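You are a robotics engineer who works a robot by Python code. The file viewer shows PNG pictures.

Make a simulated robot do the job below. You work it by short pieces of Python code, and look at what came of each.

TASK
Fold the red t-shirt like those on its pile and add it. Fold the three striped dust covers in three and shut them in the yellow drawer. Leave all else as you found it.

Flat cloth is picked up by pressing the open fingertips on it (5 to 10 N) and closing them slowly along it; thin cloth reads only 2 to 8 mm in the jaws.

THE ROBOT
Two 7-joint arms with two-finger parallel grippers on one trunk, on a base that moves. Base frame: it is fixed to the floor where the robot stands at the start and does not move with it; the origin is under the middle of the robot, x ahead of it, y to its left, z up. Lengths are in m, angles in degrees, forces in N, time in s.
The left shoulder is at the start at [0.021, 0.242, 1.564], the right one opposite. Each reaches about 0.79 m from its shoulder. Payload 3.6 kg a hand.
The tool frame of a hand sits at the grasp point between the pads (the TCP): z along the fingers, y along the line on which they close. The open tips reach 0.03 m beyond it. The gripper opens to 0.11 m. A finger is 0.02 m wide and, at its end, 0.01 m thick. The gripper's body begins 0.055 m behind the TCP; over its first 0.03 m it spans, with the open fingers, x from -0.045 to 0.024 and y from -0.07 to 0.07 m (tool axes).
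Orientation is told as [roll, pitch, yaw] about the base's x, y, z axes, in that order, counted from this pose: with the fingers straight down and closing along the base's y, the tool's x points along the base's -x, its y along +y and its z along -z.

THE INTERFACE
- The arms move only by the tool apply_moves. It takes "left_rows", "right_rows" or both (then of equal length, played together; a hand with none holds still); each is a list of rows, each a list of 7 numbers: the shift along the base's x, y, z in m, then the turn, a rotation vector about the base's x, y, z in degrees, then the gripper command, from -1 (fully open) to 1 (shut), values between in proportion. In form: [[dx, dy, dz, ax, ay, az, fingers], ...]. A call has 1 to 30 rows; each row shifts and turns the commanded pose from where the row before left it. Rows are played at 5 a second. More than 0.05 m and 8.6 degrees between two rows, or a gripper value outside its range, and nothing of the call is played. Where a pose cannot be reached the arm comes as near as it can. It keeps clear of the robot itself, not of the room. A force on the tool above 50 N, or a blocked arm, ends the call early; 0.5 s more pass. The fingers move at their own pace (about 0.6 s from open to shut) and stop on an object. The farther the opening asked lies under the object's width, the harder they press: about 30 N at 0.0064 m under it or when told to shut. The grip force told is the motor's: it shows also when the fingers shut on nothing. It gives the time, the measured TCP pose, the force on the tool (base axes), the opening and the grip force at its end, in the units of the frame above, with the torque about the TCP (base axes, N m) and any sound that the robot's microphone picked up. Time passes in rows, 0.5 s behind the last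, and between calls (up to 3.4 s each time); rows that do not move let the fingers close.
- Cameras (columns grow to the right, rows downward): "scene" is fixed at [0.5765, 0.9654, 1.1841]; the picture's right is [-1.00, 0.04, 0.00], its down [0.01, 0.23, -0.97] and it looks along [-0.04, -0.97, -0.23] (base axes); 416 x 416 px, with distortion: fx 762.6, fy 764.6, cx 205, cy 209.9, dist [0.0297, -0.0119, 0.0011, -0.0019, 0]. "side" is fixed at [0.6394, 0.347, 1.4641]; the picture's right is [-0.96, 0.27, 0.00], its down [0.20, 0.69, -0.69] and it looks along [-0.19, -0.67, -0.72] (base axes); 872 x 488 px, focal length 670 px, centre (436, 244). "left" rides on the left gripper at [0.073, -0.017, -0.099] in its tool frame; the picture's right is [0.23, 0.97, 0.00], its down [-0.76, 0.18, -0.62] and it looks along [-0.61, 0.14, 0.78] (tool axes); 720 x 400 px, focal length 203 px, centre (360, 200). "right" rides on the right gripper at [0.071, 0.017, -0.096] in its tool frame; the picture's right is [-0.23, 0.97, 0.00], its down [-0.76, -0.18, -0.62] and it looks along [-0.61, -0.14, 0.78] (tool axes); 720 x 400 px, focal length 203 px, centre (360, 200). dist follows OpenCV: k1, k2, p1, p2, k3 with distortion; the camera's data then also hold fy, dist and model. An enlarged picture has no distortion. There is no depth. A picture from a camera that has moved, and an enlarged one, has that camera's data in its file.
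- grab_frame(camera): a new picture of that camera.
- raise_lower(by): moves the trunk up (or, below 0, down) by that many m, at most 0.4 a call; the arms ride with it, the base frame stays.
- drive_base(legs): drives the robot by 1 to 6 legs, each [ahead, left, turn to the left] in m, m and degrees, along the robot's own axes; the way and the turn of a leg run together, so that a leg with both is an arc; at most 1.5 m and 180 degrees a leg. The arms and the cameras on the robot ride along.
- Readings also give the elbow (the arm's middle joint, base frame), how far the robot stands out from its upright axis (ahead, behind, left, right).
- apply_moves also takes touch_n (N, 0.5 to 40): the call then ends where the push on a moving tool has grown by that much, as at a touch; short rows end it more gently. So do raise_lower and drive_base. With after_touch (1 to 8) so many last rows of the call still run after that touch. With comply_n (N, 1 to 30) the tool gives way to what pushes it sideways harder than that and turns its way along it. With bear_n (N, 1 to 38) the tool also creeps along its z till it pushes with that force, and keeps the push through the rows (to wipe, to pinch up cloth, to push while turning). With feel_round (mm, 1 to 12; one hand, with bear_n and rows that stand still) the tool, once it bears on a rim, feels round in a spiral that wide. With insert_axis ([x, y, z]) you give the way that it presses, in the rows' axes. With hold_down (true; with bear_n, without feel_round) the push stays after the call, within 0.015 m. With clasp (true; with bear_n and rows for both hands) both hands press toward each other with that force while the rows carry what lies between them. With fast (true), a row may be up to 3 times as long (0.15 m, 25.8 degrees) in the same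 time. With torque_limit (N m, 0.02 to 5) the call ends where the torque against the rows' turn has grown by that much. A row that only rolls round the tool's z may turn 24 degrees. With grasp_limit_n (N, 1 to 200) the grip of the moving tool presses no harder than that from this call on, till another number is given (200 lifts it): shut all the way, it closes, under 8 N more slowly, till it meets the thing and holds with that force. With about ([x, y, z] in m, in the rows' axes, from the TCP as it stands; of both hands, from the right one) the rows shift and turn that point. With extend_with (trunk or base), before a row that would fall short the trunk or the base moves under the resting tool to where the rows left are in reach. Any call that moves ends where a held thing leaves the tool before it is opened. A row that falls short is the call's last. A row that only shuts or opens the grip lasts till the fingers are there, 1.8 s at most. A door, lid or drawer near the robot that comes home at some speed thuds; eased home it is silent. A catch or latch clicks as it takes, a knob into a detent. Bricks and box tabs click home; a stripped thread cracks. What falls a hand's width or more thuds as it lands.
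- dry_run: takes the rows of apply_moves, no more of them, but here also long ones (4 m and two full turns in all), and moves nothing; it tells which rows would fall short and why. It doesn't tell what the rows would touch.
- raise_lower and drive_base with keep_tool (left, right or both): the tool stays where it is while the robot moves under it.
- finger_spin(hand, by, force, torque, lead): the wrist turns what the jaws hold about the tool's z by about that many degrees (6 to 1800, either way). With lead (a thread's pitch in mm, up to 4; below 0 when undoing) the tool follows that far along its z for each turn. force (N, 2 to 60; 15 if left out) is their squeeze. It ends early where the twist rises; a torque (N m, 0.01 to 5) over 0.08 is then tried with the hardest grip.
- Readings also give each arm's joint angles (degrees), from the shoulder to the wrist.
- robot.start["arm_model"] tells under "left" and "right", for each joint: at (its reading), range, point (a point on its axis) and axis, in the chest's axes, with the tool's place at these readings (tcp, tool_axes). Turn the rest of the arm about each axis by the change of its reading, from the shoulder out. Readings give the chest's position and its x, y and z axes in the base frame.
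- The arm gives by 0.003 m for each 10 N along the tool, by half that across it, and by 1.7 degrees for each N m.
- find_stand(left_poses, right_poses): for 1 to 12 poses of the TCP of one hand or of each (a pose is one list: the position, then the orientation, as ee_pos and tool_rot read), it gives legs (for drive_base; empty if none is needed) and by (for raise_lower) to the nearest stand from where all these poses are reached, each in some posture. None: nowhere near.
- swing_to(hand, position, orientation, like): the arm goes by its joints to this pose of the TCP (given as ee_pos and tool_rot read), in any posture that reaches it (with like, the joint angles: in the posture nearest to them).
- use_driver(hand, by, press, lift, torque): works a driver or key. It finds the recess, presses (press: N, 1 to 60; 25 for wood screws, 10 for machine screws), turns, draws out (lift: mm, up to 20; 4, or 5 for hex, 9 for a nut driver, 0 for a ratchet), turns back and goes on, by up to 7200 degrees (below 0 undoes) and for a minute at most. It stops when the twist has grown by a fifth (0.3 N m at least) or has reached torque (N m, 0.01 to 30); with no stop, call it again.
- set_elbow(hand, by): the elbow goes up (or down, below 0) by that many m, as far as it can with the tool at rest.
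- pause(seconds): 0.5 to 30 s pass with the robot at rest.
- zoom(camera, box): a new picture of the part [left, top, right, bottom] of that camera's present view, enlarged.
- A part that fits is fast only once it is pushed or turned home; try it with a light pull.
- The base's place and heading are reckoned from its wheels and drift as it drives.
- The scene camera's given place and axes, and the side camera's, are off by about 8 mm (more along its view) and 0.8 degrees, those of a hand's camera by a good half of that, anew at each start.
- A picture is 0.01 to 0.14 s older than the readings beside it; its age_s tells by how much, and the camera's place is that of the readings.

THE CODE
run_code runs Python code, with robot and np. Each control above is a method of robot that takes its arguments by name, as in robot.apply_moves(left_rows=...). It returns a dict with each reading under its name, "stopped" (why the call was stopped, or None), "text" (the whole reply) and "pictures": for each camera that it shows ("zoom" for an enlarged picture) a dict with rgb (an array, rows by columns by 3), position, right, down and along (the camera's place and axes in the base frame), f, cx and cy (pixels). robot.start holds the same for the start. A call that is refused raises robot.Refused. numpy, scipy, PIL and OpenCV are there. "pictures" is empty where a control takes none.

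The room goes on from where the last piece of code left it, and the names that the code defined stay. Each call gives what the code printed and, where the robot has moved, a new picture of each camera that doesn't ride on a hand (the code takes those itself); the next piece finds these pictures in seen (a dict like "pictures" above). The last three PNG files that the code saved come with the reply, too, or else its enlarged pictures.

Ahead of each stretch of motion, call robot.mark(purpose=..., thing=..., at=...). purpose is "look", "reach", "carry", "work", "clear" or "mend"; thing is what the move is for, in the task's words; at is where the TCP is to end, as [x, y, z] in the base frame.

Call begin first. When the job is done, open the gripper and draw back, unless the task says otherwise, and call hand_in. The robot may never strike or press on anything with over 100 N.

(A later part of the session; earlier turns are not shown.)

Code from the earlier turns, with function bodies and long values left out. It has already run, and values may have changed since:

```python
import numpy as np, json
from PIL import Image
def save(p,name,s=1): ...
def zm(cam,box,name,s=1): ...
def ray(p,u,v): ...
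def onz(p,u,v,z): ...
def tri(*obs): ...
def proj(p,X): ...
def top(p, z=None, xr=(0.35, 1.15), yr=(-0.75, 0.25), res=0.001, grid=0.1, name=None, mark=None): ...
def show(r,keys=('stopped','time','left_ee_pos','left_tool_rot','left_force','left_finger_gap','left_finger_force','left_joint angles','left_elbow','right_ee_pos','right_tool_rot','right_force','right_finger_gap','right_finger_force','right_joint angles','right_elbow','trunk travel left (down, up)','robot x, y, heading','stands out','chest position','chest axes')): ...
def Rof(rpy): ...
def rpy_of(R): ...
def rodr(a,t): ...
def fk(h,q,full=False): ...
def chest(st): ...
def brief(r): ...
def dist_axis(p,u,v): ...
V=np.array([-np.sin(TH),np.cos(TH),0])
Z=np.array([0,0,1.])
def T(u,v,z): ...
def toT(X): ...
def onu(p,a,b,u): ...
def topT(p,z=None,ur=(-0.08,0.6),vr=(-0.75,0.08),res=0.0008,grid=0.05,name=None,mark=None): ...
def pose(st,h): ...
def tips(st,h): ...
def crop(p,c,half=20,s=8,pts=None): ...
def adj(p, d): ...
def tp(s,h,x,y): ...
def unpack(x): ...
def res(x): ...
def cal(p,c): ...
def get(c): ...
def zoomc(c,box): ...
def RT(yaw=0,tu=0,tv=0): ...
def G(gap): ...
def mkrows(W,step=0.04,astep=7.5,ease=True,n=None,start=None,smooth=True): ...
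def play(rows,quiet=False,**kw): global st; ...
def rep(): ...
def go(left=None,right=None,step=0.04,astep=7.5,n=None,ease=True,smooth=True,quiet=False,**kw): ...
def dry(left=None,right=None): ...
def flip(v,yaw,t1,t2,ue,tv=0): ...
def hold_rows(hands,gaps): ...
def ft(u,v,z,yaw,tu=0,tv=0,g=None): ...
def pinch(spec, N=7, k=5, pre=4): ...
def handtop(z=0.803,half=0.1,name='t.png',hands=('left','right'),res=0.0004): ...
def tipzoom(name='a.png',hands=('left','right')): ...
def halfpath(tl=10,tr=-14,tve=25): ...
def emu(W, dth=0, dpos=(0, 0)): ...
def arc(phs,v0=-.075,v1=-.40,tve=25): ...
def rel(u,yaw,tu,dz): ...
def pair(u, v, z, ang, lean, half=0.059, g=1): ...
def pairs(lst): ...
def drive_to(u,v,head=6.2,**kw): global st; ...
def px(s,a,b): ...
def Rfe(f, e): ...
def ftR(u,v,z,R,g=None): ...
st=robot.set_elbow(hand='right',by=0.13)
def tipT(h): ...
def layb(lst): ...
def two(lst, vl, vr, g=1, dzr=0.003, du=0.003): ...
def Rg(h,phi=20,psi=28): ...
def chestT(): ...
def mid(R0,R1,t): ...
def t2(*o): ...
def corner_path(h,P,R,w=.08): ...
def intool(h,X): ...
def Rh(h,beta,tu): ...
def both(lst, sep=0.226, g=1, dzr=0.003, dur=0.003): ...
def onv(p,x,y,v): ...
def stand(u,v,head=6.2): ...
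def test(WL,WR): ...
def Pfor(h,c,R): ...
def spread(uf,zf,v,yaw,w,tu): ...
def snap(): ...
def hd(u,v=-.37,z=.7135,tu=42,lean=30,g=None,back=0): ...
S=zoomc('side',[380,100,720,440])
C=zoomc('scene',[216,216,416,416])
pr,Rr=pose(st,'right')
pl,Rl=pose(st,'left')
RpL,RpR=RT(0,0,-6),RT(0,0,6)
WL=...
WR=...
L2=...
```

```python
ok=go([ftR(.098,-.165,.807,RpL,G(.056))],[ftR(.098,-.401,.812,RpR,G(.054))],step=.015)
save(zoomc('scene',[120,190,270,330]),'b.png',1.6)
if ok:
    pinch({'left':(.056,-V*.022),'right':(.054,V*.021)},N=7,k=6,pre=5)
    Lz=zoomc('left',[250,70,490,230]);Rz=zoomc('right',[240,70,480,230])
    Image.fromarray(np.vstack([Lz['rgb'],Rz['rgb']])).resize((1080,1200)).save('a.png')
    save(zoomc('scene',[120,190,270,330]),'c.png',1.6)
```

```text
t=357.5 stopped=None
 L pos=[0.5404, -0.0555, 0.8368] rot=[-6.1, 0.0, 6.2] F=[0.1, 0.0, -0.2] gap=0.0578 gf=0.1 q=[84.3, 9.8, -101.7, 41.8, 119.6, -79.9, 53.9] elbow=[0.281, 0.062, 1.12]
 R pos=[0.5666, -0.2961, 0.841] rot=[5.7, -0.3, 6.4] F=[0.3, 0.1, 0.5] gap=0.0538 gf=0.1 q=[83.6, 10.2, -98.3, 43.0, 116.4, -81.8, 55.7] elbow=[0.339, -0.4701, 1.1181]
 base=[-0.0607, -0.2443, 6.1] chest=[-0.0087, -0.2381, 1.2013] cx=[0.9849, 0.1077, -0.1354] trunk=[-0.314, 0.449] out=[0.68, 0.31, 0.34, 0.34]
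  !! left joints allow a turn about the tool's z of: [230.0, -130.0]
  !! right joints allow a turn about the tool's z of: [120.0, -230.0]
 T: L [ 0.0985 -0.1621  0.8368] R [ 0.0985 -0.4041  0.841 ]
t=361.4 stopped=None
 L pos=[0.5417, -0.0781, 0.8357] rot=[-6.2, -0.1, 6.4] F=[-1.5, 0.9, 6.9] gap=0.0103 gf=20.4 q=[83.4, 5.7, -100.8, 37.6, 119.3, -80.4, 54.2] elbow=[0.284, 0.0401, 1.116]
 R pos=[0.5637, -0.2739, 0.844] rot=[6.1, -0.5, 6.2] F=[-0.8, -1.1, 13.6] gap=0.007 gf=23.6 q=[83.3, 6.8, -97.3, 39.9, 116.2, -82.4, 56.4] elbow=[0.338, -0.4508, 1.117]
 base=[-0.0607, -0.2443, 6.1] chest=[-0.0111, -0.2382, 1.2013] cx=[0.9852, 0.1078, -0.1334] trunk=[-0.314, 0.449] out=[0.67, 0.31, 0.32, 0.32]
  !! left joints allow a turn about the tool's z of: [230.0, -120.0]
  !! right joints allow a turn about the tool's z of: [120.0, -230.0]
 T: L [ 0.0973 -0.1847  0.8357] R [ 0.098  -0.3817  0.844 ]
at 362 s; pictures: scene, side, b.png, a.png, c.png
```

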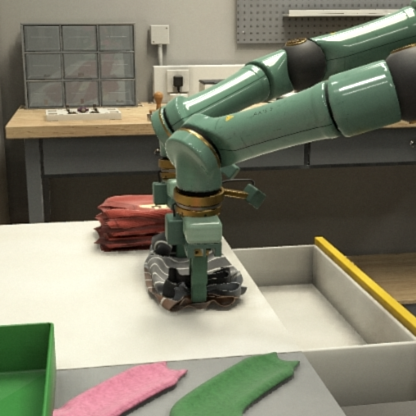

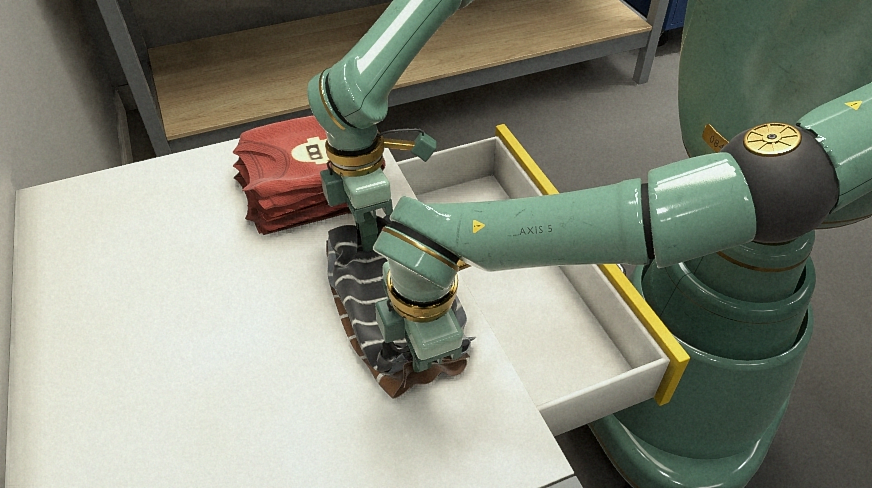

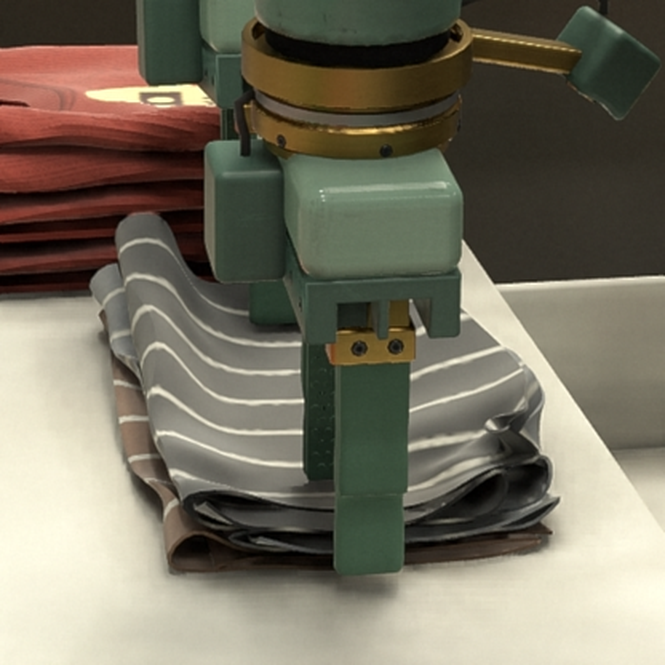

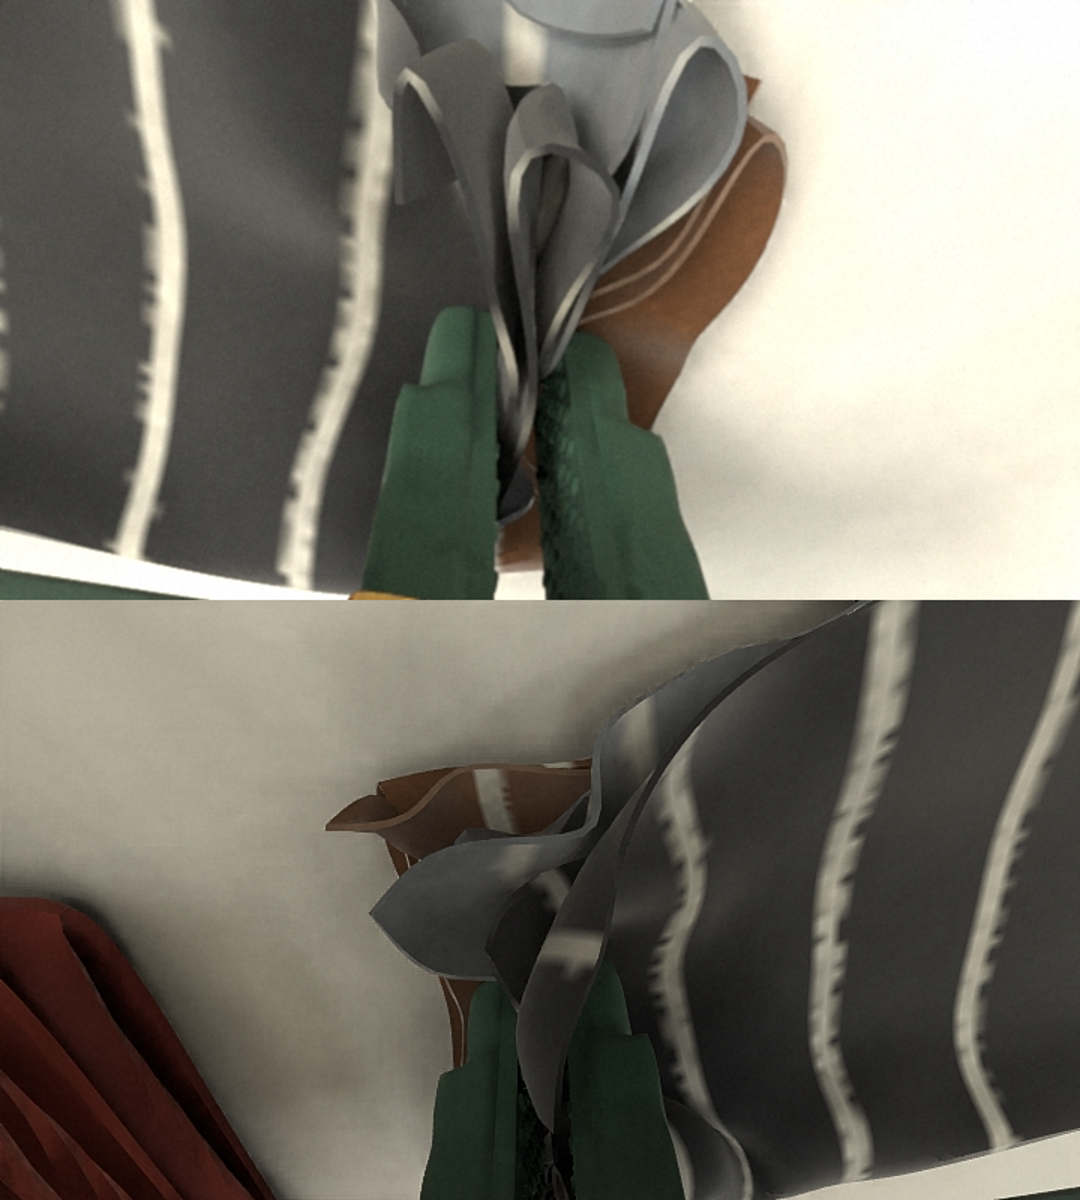

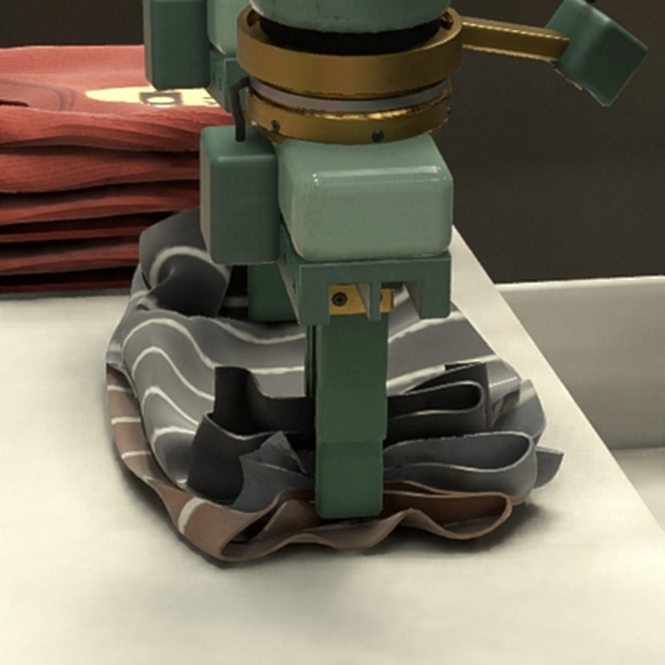

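```python
pl,Rl=pose(st,'left');pr,Rr=pose(st,'right')
robot.mark(purpose='carry',thing='stack of folded dust covers',at=[float(x) for x in T(-.092,-.42,.71)])
go([(pl+Z*.035,Rl,1)],[(pr+Z*.032,Rr,1)],step=.01)
Lz=zoomc('left',[250,70,490,230]);Rz=zoomc('right',[240,70,480,230])
Image.fromarray(np.vstack([Lz['rgb'],Rz['rgb']])).resize((1080,1200)).save('a.png')
save(zoomc('scene',[120,190,270,330]),'c.png',1.8);save(zoomc('side',[280,180,520,430]),'b.png',1.2)
```

```text
t=363.8 stopped=None
 L pos=[0.5428, -0.0783, 0.8662] rot=[-5.8, -0.1, 6.3] F=[0.3, -1.5, -0.6] gap=0.007 gf=25.4 q=[87.0, 8.6, -100.5, 44.6, 119.9, -83.5, 59.4] elbow=[0.2859, 0.0559, 1.1351]
 R pos=[0.5643, -0.2742, 0.8689] rot=[6.1, -0.2, 6.2] F=[0.1, 1.8, -0.3] gap=0.0058 gf=27.3 q=[85.9, 9.2, -96.7, 45.1, 117.3, -85.3, 60.3] elbow=[0.342, -0.464, 1.1309]
 base=[-0.0607, -0.2443, 6.1] chest=[-0.0089, -0.238, 1.2013] cx=[0.9849, 0.1078, -0.1355] trunk=[-0.314, 0.449] out=[0.67, 0.31, 0.33, 0.33]
  !! left joints allow a turn about the tool's z of: [230.0, -120.0]
  !! right joints allow a turn about the tool's z of: [130.0, -230.0]
 T: L [ 0.0984 -0.185   0.8662] R [ 0.0986 -0.3821  0.8689]
at 365 s; pictures: scene, side, a.png, c.png, b.png
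```

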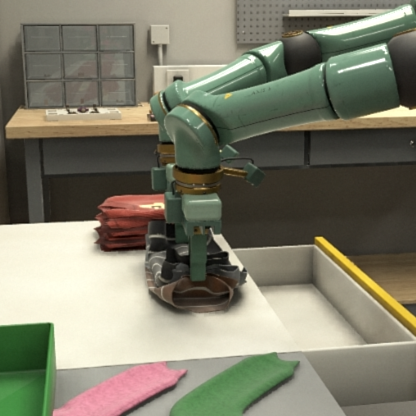

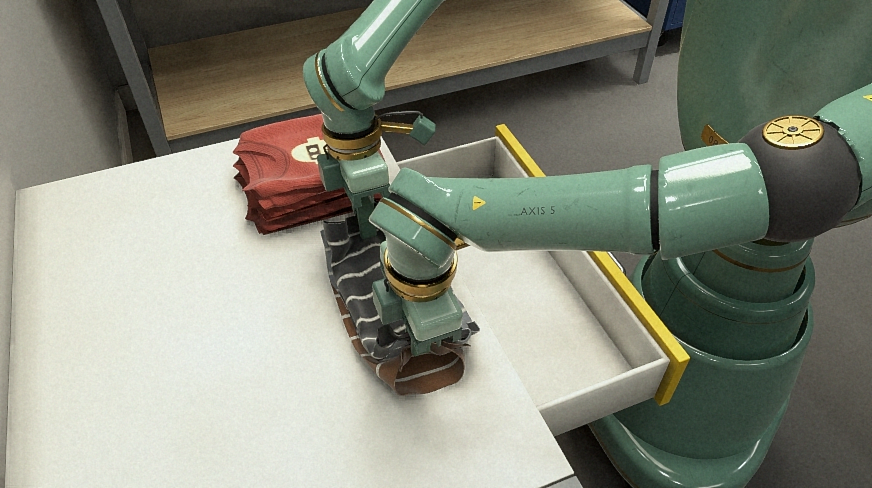

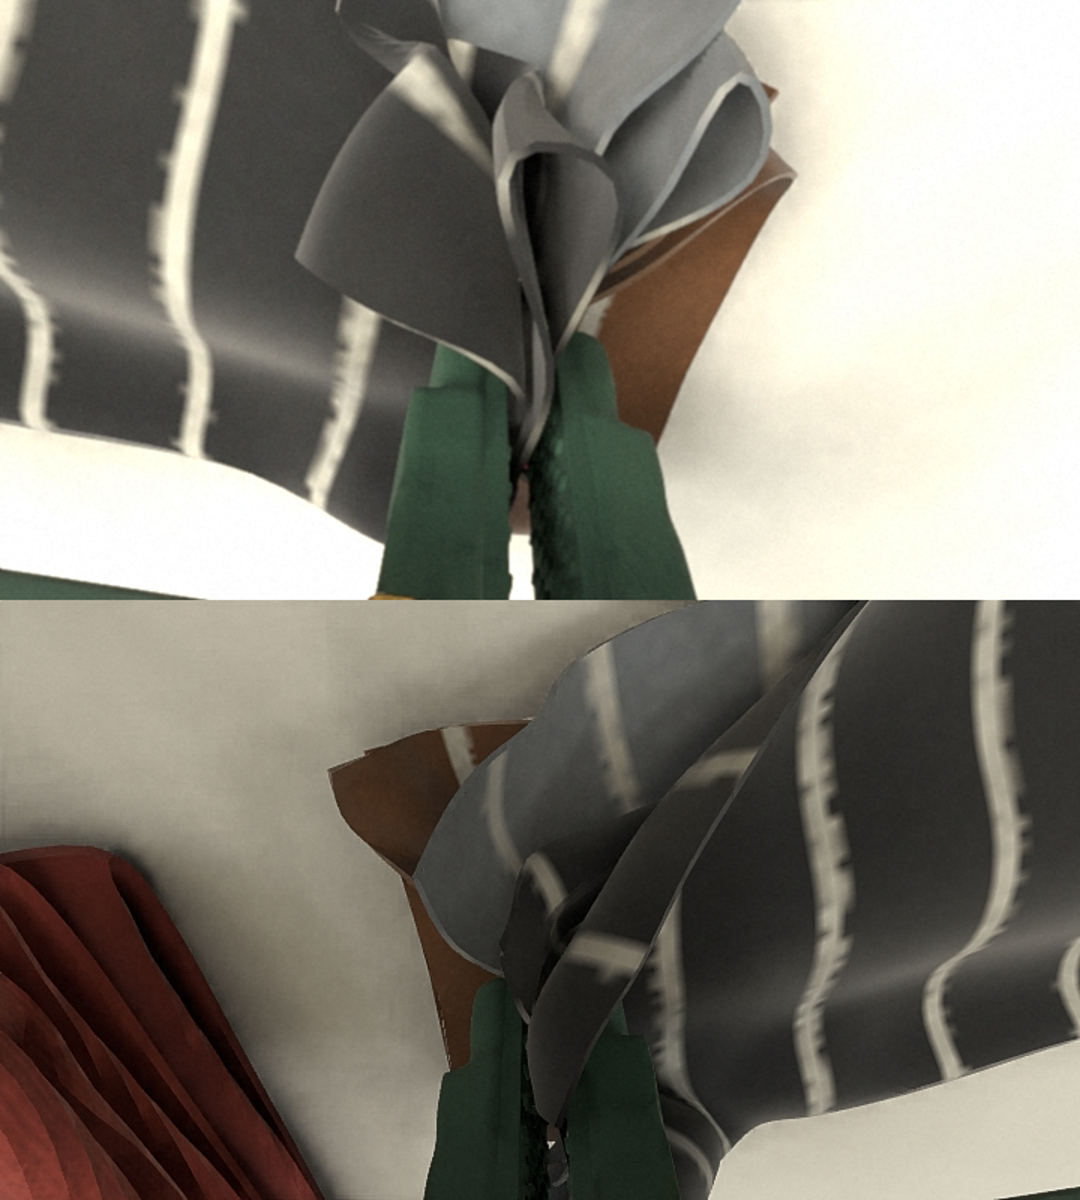

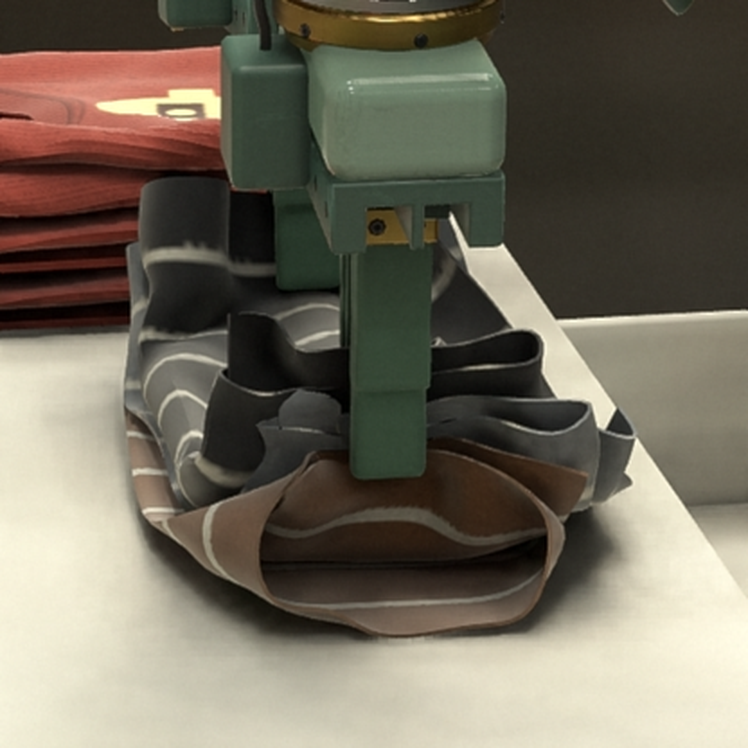

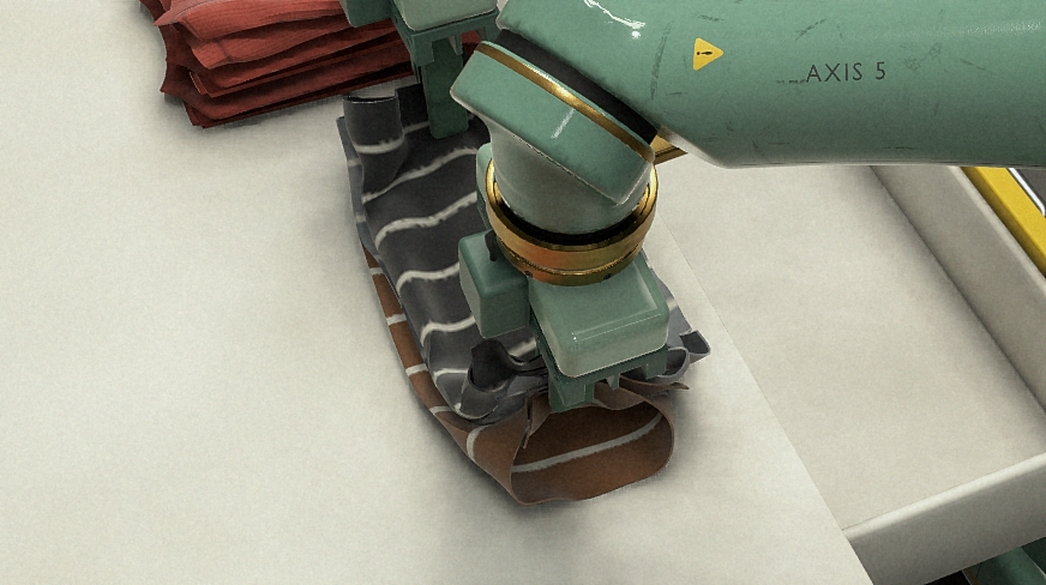

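```python
print(tipT('left'),tipT('right'))
tl,tr=tipT('left'),tipT('right')
robot.mark(purpose='mend',thing='stack of folded dust covers (brown one missed at the right end)',at=[float(x) for x in T(.098,-.335,.835)])
WL=[ftR(.098,tl[1]+.042,.832,RpL,1),ftR(.098,tl[1]+.05,.815,RpL,1)];WR=[ftR(.098,tr[1]+.044,.836,RT(0,0,8),1),ftR(.098,tr[1]+.052,.822,RT(0,0,12),1)]
if 'every row' in dry(WL,WR):
    go(WL,WR,step=.012)
    handtop(half=.08,z=.803)
    save(zoomc('scene',[120,190,270,330]),'c.png',1.8);save(zoomc('right',[200,50,480,230]),'b.png',1.5)
    print(tipT('left'),tipT('right'))
```

```text
[ 0.0985 -0.188   0.8364] [ 0.0987 -0.3789  0.8391]
every row is in reach
t=366.8 stopped=None
 L pos=[0.5365, -0.0277, 0.8459] rot=[-6.2, 0.0, 6.3] F=[-0.5, 0.8, 2.1] gap=0.007 gf=25.5 q=[84.5, 15.0, -99.1, 46.8, 117.9, -81.5, 54.5] elbow=[0.276, 0.09, 1.1238]
 R pos=[0.5576, -0.2257, 0.8515] rot=[11.6, -0.1, 6.3] F=[0.3, -0.2, 0.6] gap=0.0058 gf=27.1 q=[82.3, 2.2, -93.1, 36.2, 117.0, -81.5, 55.4] elbow=[0.3341, -0.4261, 1.1138]
 base=[-0.0607, -0.2443, 6.1] chest=[-0.0094, -0.2379, 1.2014] cx=[0.985, 0.1078, -0.1351] trunk=[-0.314, 0.449] out=[0.67, 0.31, 0.37, 0.3]
  !! left joints allow a turn about the tool's z of: [230.0, -130.0]
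  !! right joints allow a turn about the tool's z of: [120.0, -230.0]
 T: L [ 0.0976 -0.134   0.8459] R [ 0.0972 -0.3331  0.8515]
[ 0.0976 -0.1373  0.8161] [ 0.0972 -0.3271  0.8221]
at 367 s; pictures: scene, side, t.png, c.png, b.png
```

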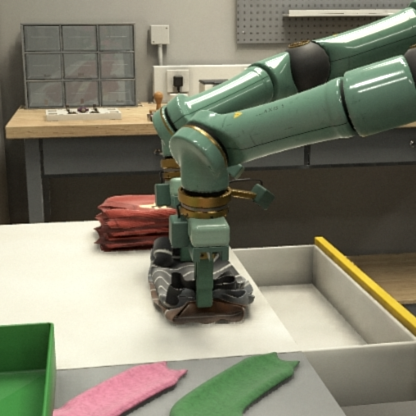

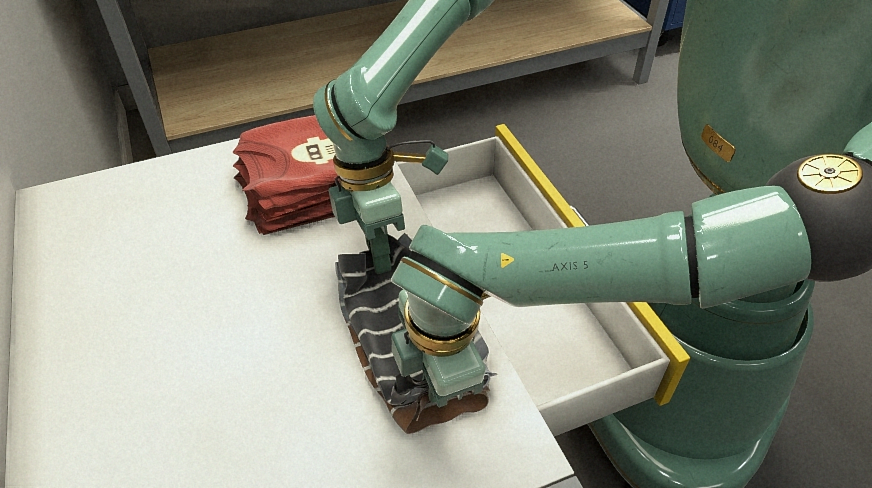

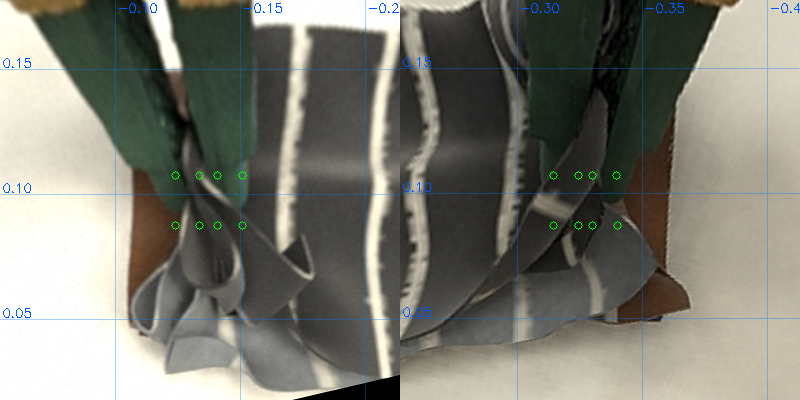

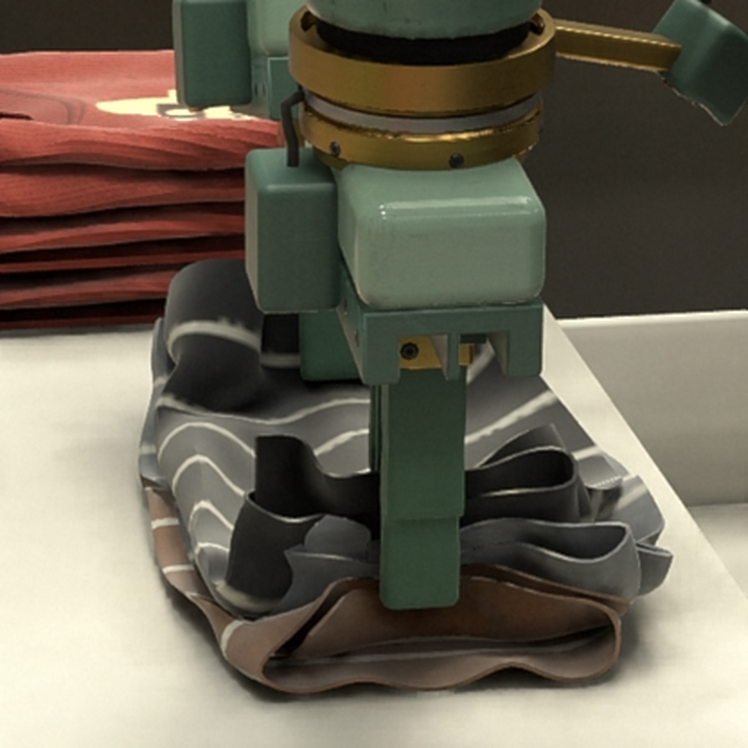

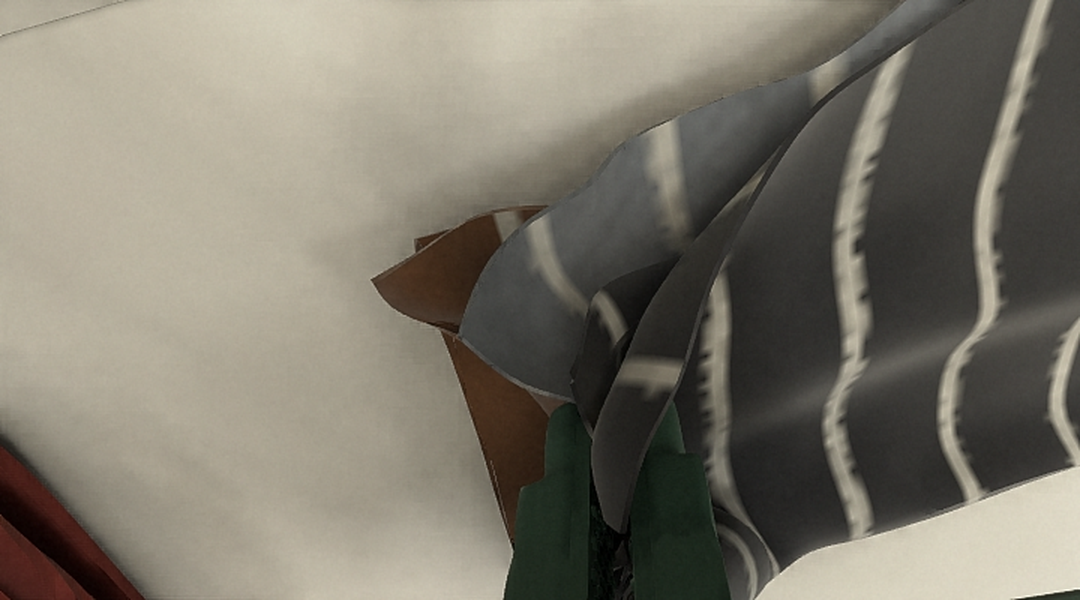

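```python
Rq=RT(0,0,10.5)
WR=[ftR(.098,-.337,.822,Rq,G(.026)),ftR(.098,-.345,.819,Rq,G(.043)),ftR(.098,-.345,.811,Rq,G(.043))]
go(right=WR,n=5,ease=False)
handtop(half=.06,z=.803,hands=('right',),name='t.png',res=.0003)
save(zoomc('right',[220,70,460,230]),'b.png',1.4)
```

```text
t=370.8 stopped=None
 L pos=[0.5365, -0.0279, 0.846] rot=[-6.1, -0.1, 6.3] F=[-0.5, 0.8, 2.1] gap=0.007 gf=25.5 q=[84.6, 15.0, -99.1, 46.9, 117.9, -81.5, 54.5] elbow=[0.276, 0.09, 1.1238]
 R pos=[0.5603, -0.2436, 0.8403] rot=[10.5, 0.1, 6.4] F=[0.5, 0.0, 0.0] gap=0.0438 gf=0.1 q=[81.2, 3.3, -92.9, 35.5, 116.2, -81.6, 53.7] elbow=[0.3331, -0.433, 1.108]
 base=[-0.0607, -0.2443, 6.1] chest=[-0.0093, -0.2382, 1.2013] cx=[0.985, 0.1077, -0.1351] trunk=[-0.314, 0.449] out=[0.67, 0.31, 0.37, 0.3]
  !! right joints allow a turn about the tool's z of: [120.0, -230.0]
 T: L [ 0.0976 -0.1342  0.846 ] R [ 0.0979 -0.3512  0.8403]
at 371 s; pictures: scene, side, t.png, b.png
```

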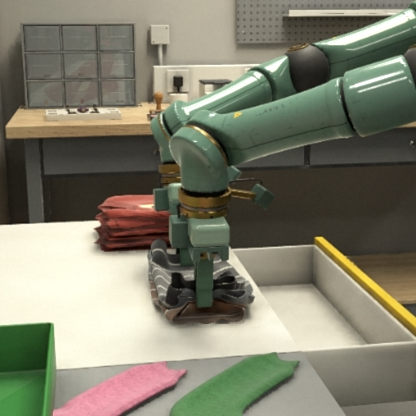

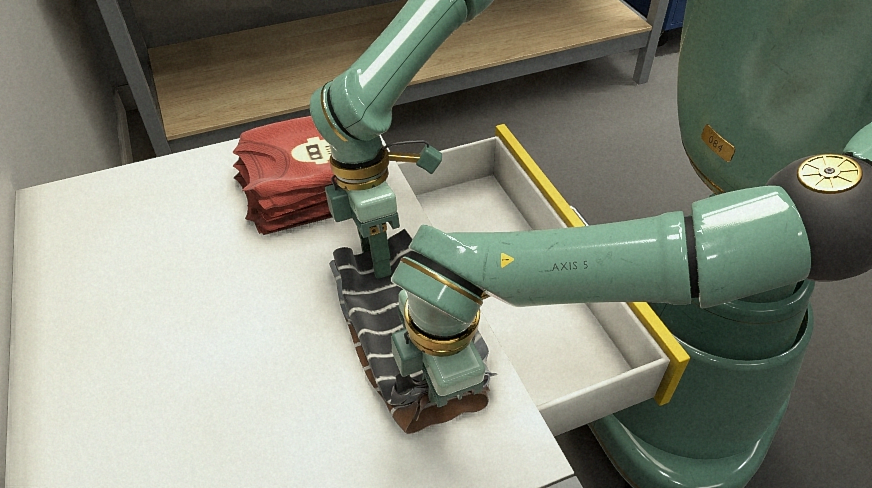

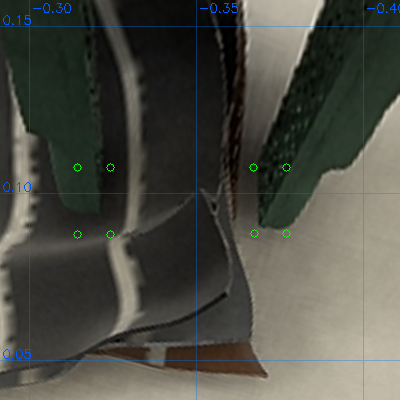

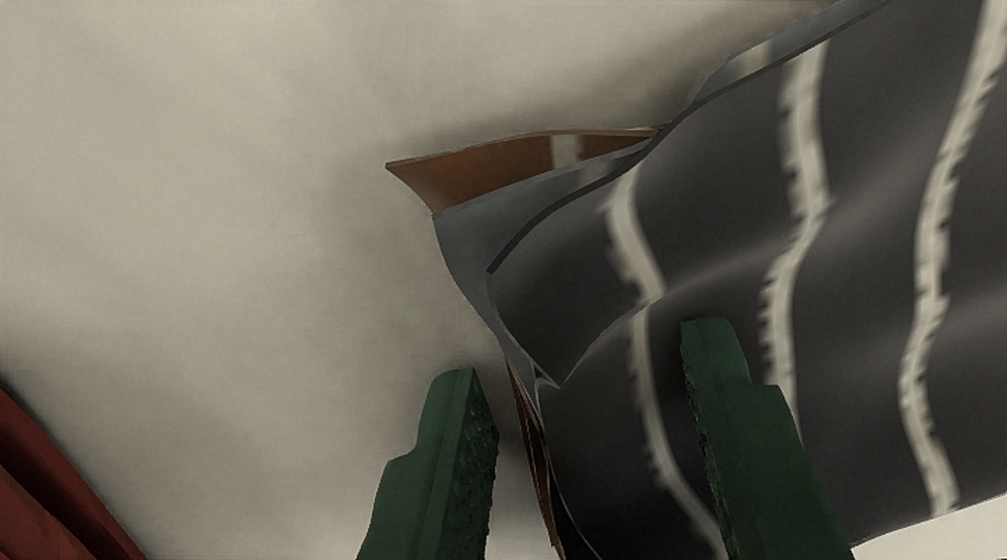

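```python
play(hold_rows(['right'],[.043]*7),bear_n=8);print(tipT('right'))
pinch({'right':(.043,V*.016-Z*.0025)},N=8,k=6,pre=1)
print(tipT('right'))
save(zoomc('right',[220,70,460,230]),'b.png',1.4)
```

```text
t=374.5 stopped=None
 L pos=[0.5358, -0.028, 0.8463] rot=[-6.2, -0.1, 6.3] F=[-0.1, 0.4, 1.6] gap=0.007 gf=25.2 q=[84.5, 15.0, -99.1, 46.8, 117.9, -81.5, 54.5] elbow=[0.2759, 0.0892, 1.1241]
 R pos=[0.5604, -0.2422, 0.8377] rot=[10.4, 0.0, 6.3] F=[-2.1, -1.5, 8.9] gap=0.0437 gf=0.0 q=[80.9, 2.3, -92.8, 33.7, 115.9, -81.5, 53.1] elbow=[0.3322, -0.427, 1.1068]
 base=[-0.0607, -0.2443, 6.1] chest=[-0.0101, -0.2382, 1.2013] cx=[0.9851, 0.1077, -0.1342] trunk=[-0.314, 0.449] out=[0.67, 0.31, 0.37, 0.3]
  !! left_mean force: [-0.25, 0.64, 1.73]
  !! right_mean force: [-1.04, -1.0, 6.61]
  !! right joints allow a turn about the tool's z of: [120.0, -220.0]
 T: L [ 0.0969 -0.1342  0.8463] R [ 0.0982 -0.3499  0.8377]
[ 0.0982 -0.3444  0.8082]
t=376.8 stopped=None
 L pos=[0.5357, -0.0281, 0.8463] rot=[-6.2, -0.1, 6.3] F=[0.1, 0.1, 1.5] gap=0.007 gf=25.4 q=[84.5, 15.0, -99.1, 46.8, 117.9, -81.5, 54.5] elbow=[0.2759, 0.0892, 1.1241]
 R pos=[0.5598, -0.2271, 0.841] rot=[10.9, -0.4, 6.1] F=[-0.7, -1.6, 11.4] gap=0.0091 gf=19.9 q=[80.9, -0.1, -92.1, 31.4, 115.6, -81.3, 53.1] elbow=[0.3299, -0.4151, 1.1069]
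 base=[-0.0607, -0.2443, 6.1] chest=[-0.0102, -0.2382, 1.2013] cx=[0.9851, 0.1077, -0.1342] trunk=[-0.314, 0.449] out=[0.67, 0.31, 0.37, 0.3]
  !! right joints allow a turn about the tool's z of: [120.0, -220.0]
 T: L [ 0.0968 -0.1343  0.8463] R [ 0.0992 -0.3348  0.841 ]
[ 0.0994 -0.3291  0.8115]
at 377 s; pictures: scene, side, b.png
```

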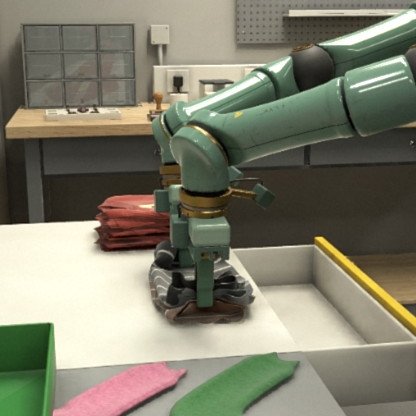

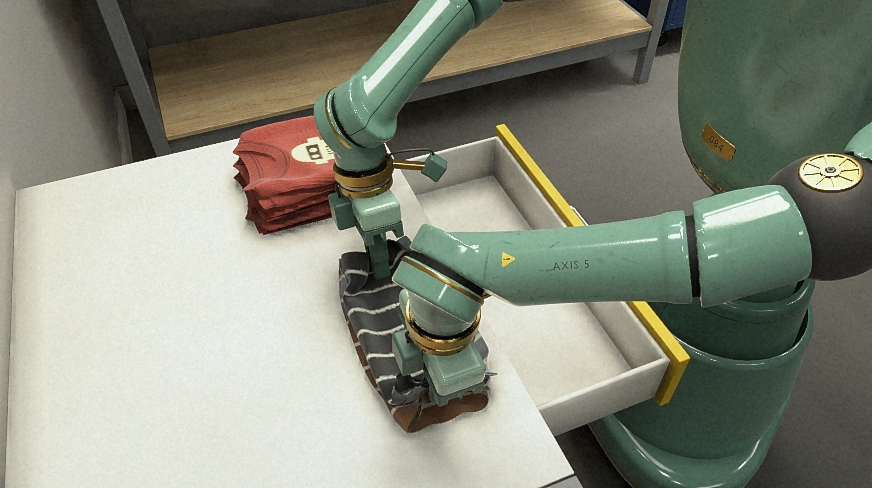

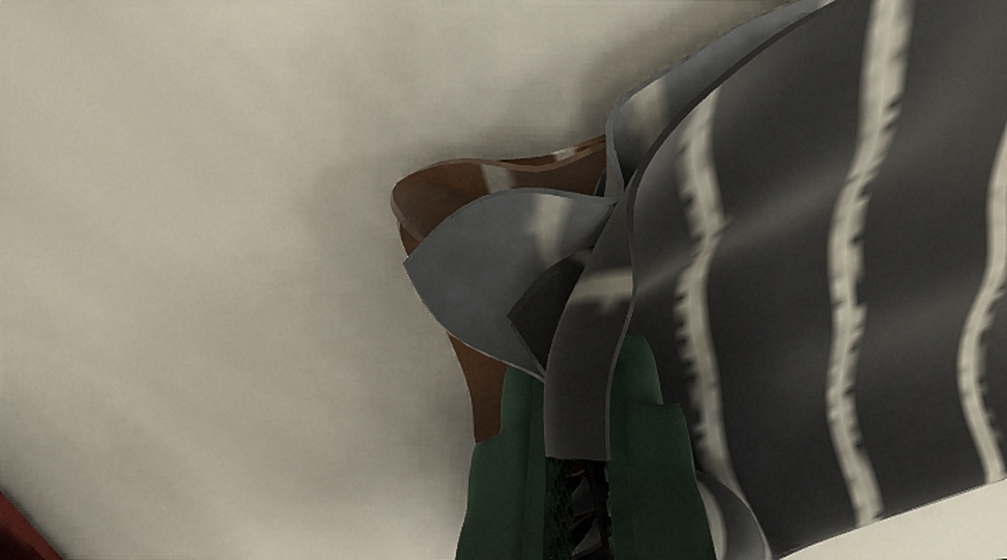

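```python
robot.mark(purpose='carry',thing='stack of folded dust covers',at=[float(x) for x in T(-.092,-.42,.71)])
go([ftR(.097,-.1375,.86,RT(0,0,-8),1)],[ftR(.098,-.329,.864,Rq,1)],step=.012)
save(zoomc('right',[200,50,480,230]),'a.png',1.4)
save(zoomc('scene',[120,190,290,340]),'c.png',1.8);save(zoomc('side',[290,200,530,450]),'b.png',1.2)
```

```text
t=378.9 stopped=None
 L pos=[0.537, -0.0273, 0.8881] rot=[-8.0, 0.2, 5.8] F=[0.3, -1.6, -0.8] gap=0.007 gf=25.6 q=[89.3, 18.4, -99.5, 52.9, 122.3, -84.4, 57.0] elbow=[0.2749, 0.1078, 1.1491]
 R pos=[0.5578, -0.2263, 0.8885] rot=[10.4, 0.1, 6.1] F=[0.1, 1.5, 0.0] gap=0.007 gf=23.6 q=[85.6, 4.7, -91.4, 42.5, 117.4, -87.0, 62.1] elbow=[0.3402, -0.439, 1.132]
 base=[-0.0607, -0.2443, 6.1] chest=[-0.0087, -0.2379, 1.2007] cx=[0.9848, 0.1077, -0.1359] trunk=[-0.314, 0.449] out=[0.68, 0.31, 0.38, 0.31]
  !! left joints allow a turn about the tool's z of: [230.0, -130.0]
  !! right joints allow a turn about the tool's z of: [120.0, -230.0]
 T: L [ 0.0981 -0.1337  0.8881] R [ 0.0973 -0.3338  0.8885]
at 379 s; pictures: scene, side, a.png, c.png, b.png
```

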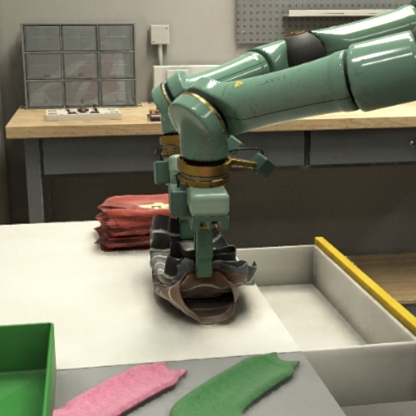

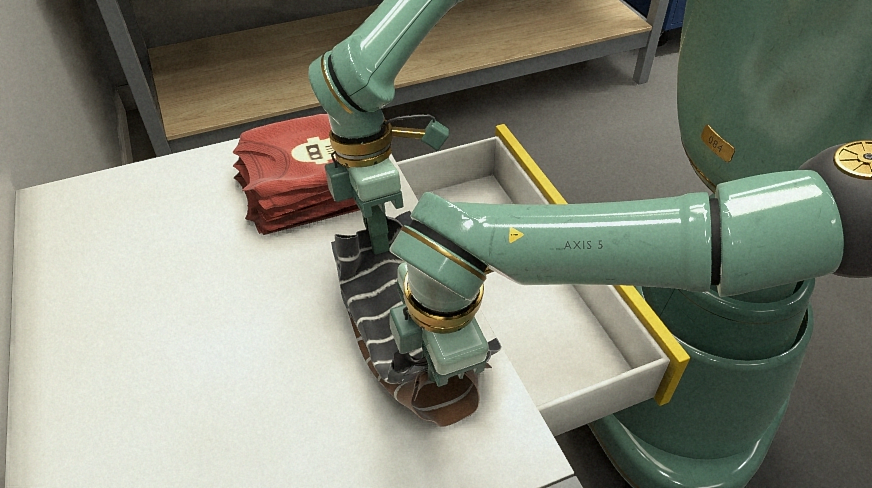

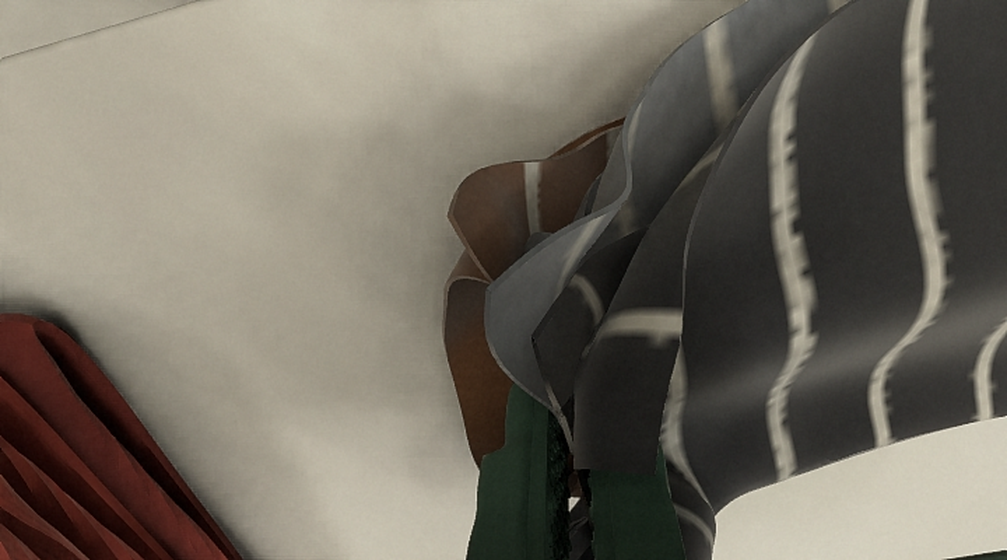

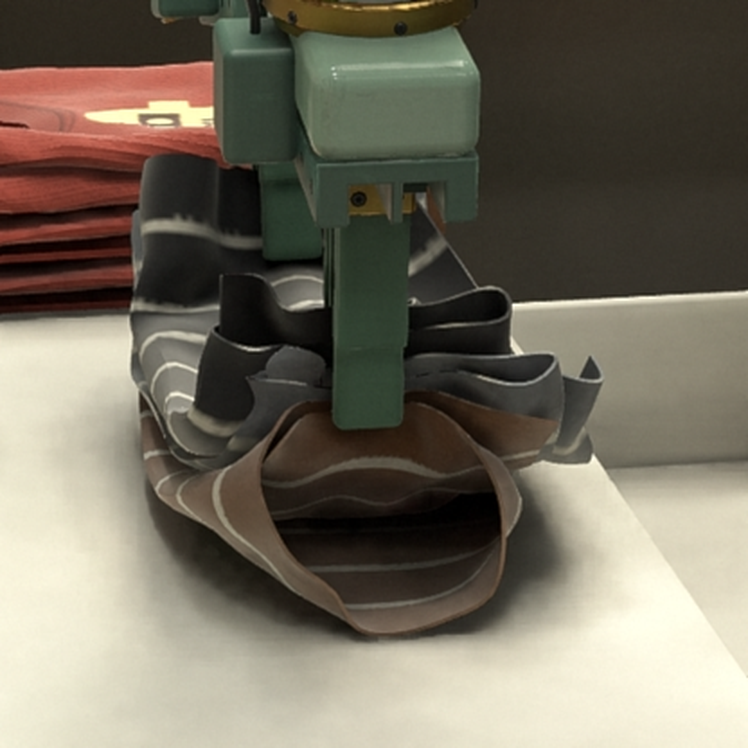

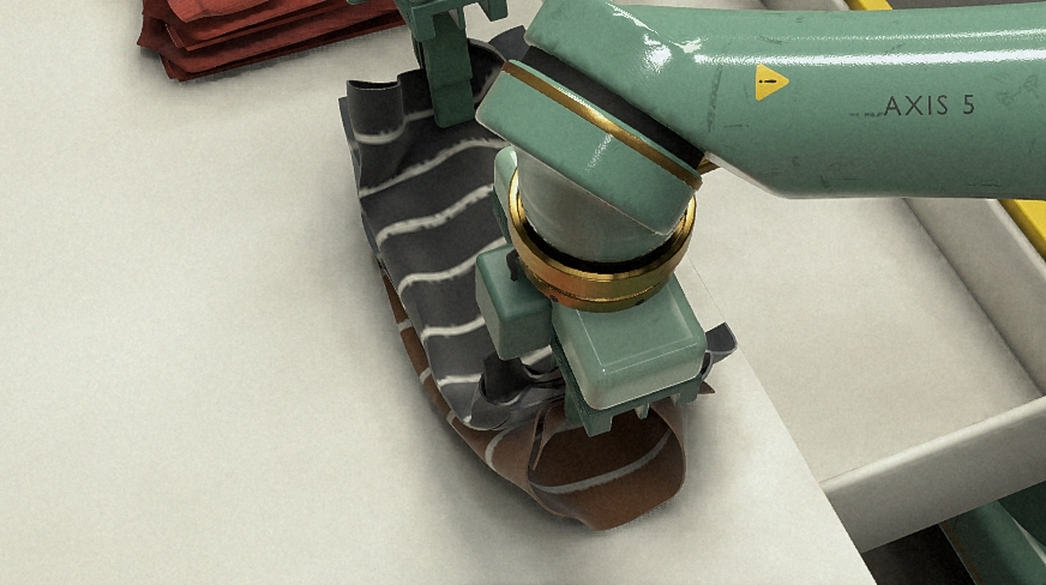

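```python
RqL=RT(0,0,-8)
def carry(lst):
    return [ftR(u,-.1375+dv,z,RqL,1) for u,dv,z in lst],[ftR(u,-.3285+dv,z+.003,Rq,1) for u,dv,z in lst]
WL,WR=carry([(.08,-.008,.886),(0,-.055,.89),(-.075,-.105,.878),(-.088,-.113,.84),(-.088,-.115,.75)])
EL,ER=carry([(-.088,-.115,.685)])
if 'every row' in dry(WL+EL,WR+ER):
    go(WL,WR,step=.02)
    print('elbows',toT(np.array(st['left_elbow'])),toT(np.array(st['right_elbow'])))
    L2=get('left');R2=get('right');Image.fromarray(np.vstack([L2['rgb'],R2['rgb']])).resize((1080,1200)).save('a.png')
    save(zoomc('scene',[216,200,416,400]),'c.png',1.8);save(zoomc('side',[400,150,700,440]),'b.png',1.2)
```

```text
every row is in reach
t=385.9 stopped=None
 L pos=[0.3637, -0.1618, 0.7799] rot=[-8.1, 0.0, 6.4] F=[0.0, -1.2, -0.4] gap=0.007 gf=25.0 q=[81.3, 17.4, -112.1, 90.8, 91.6, -65.9, 98.0] elbow=[0.265, 0.1032, 1.1019]
 R pos=[0.3856, -0.3617, 0.7826] rot=[10.6, 0.2, 6.6] F=[0.3, 1.6, -0.3] gap=0.007 gf=23.6 q=[73.4, 41.7, -101.0, 100.5, 89.7, -68.4, 81.5] elbow=[0.282, -0.6371, 1.0899]
 base=[-0.0607, -0.2443, 6.1] chest=[-0.0091, -0.2382, 1.2014] cx=[0.985, 0.1078, -0.1351] trunk=[-0.314, 0.449] out=[0.48, 0.31, 0.38, 0.5]
  !! left joints allow a turn about the tool's z of: [270.0, -70.0]
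  !! right joints allow a turn about the tool's z of: [90.0, -250.0]
 T: L [-0.0887 -0.2487  0.7799] R [-0.0885 -0.4498  0.7826]
elbows [-0.1582  0.0254  1.1019] [-0.2212 -0.7124  1.0899]
at 387 s; pictures: scene, side, a.png, c.png, b.png
```

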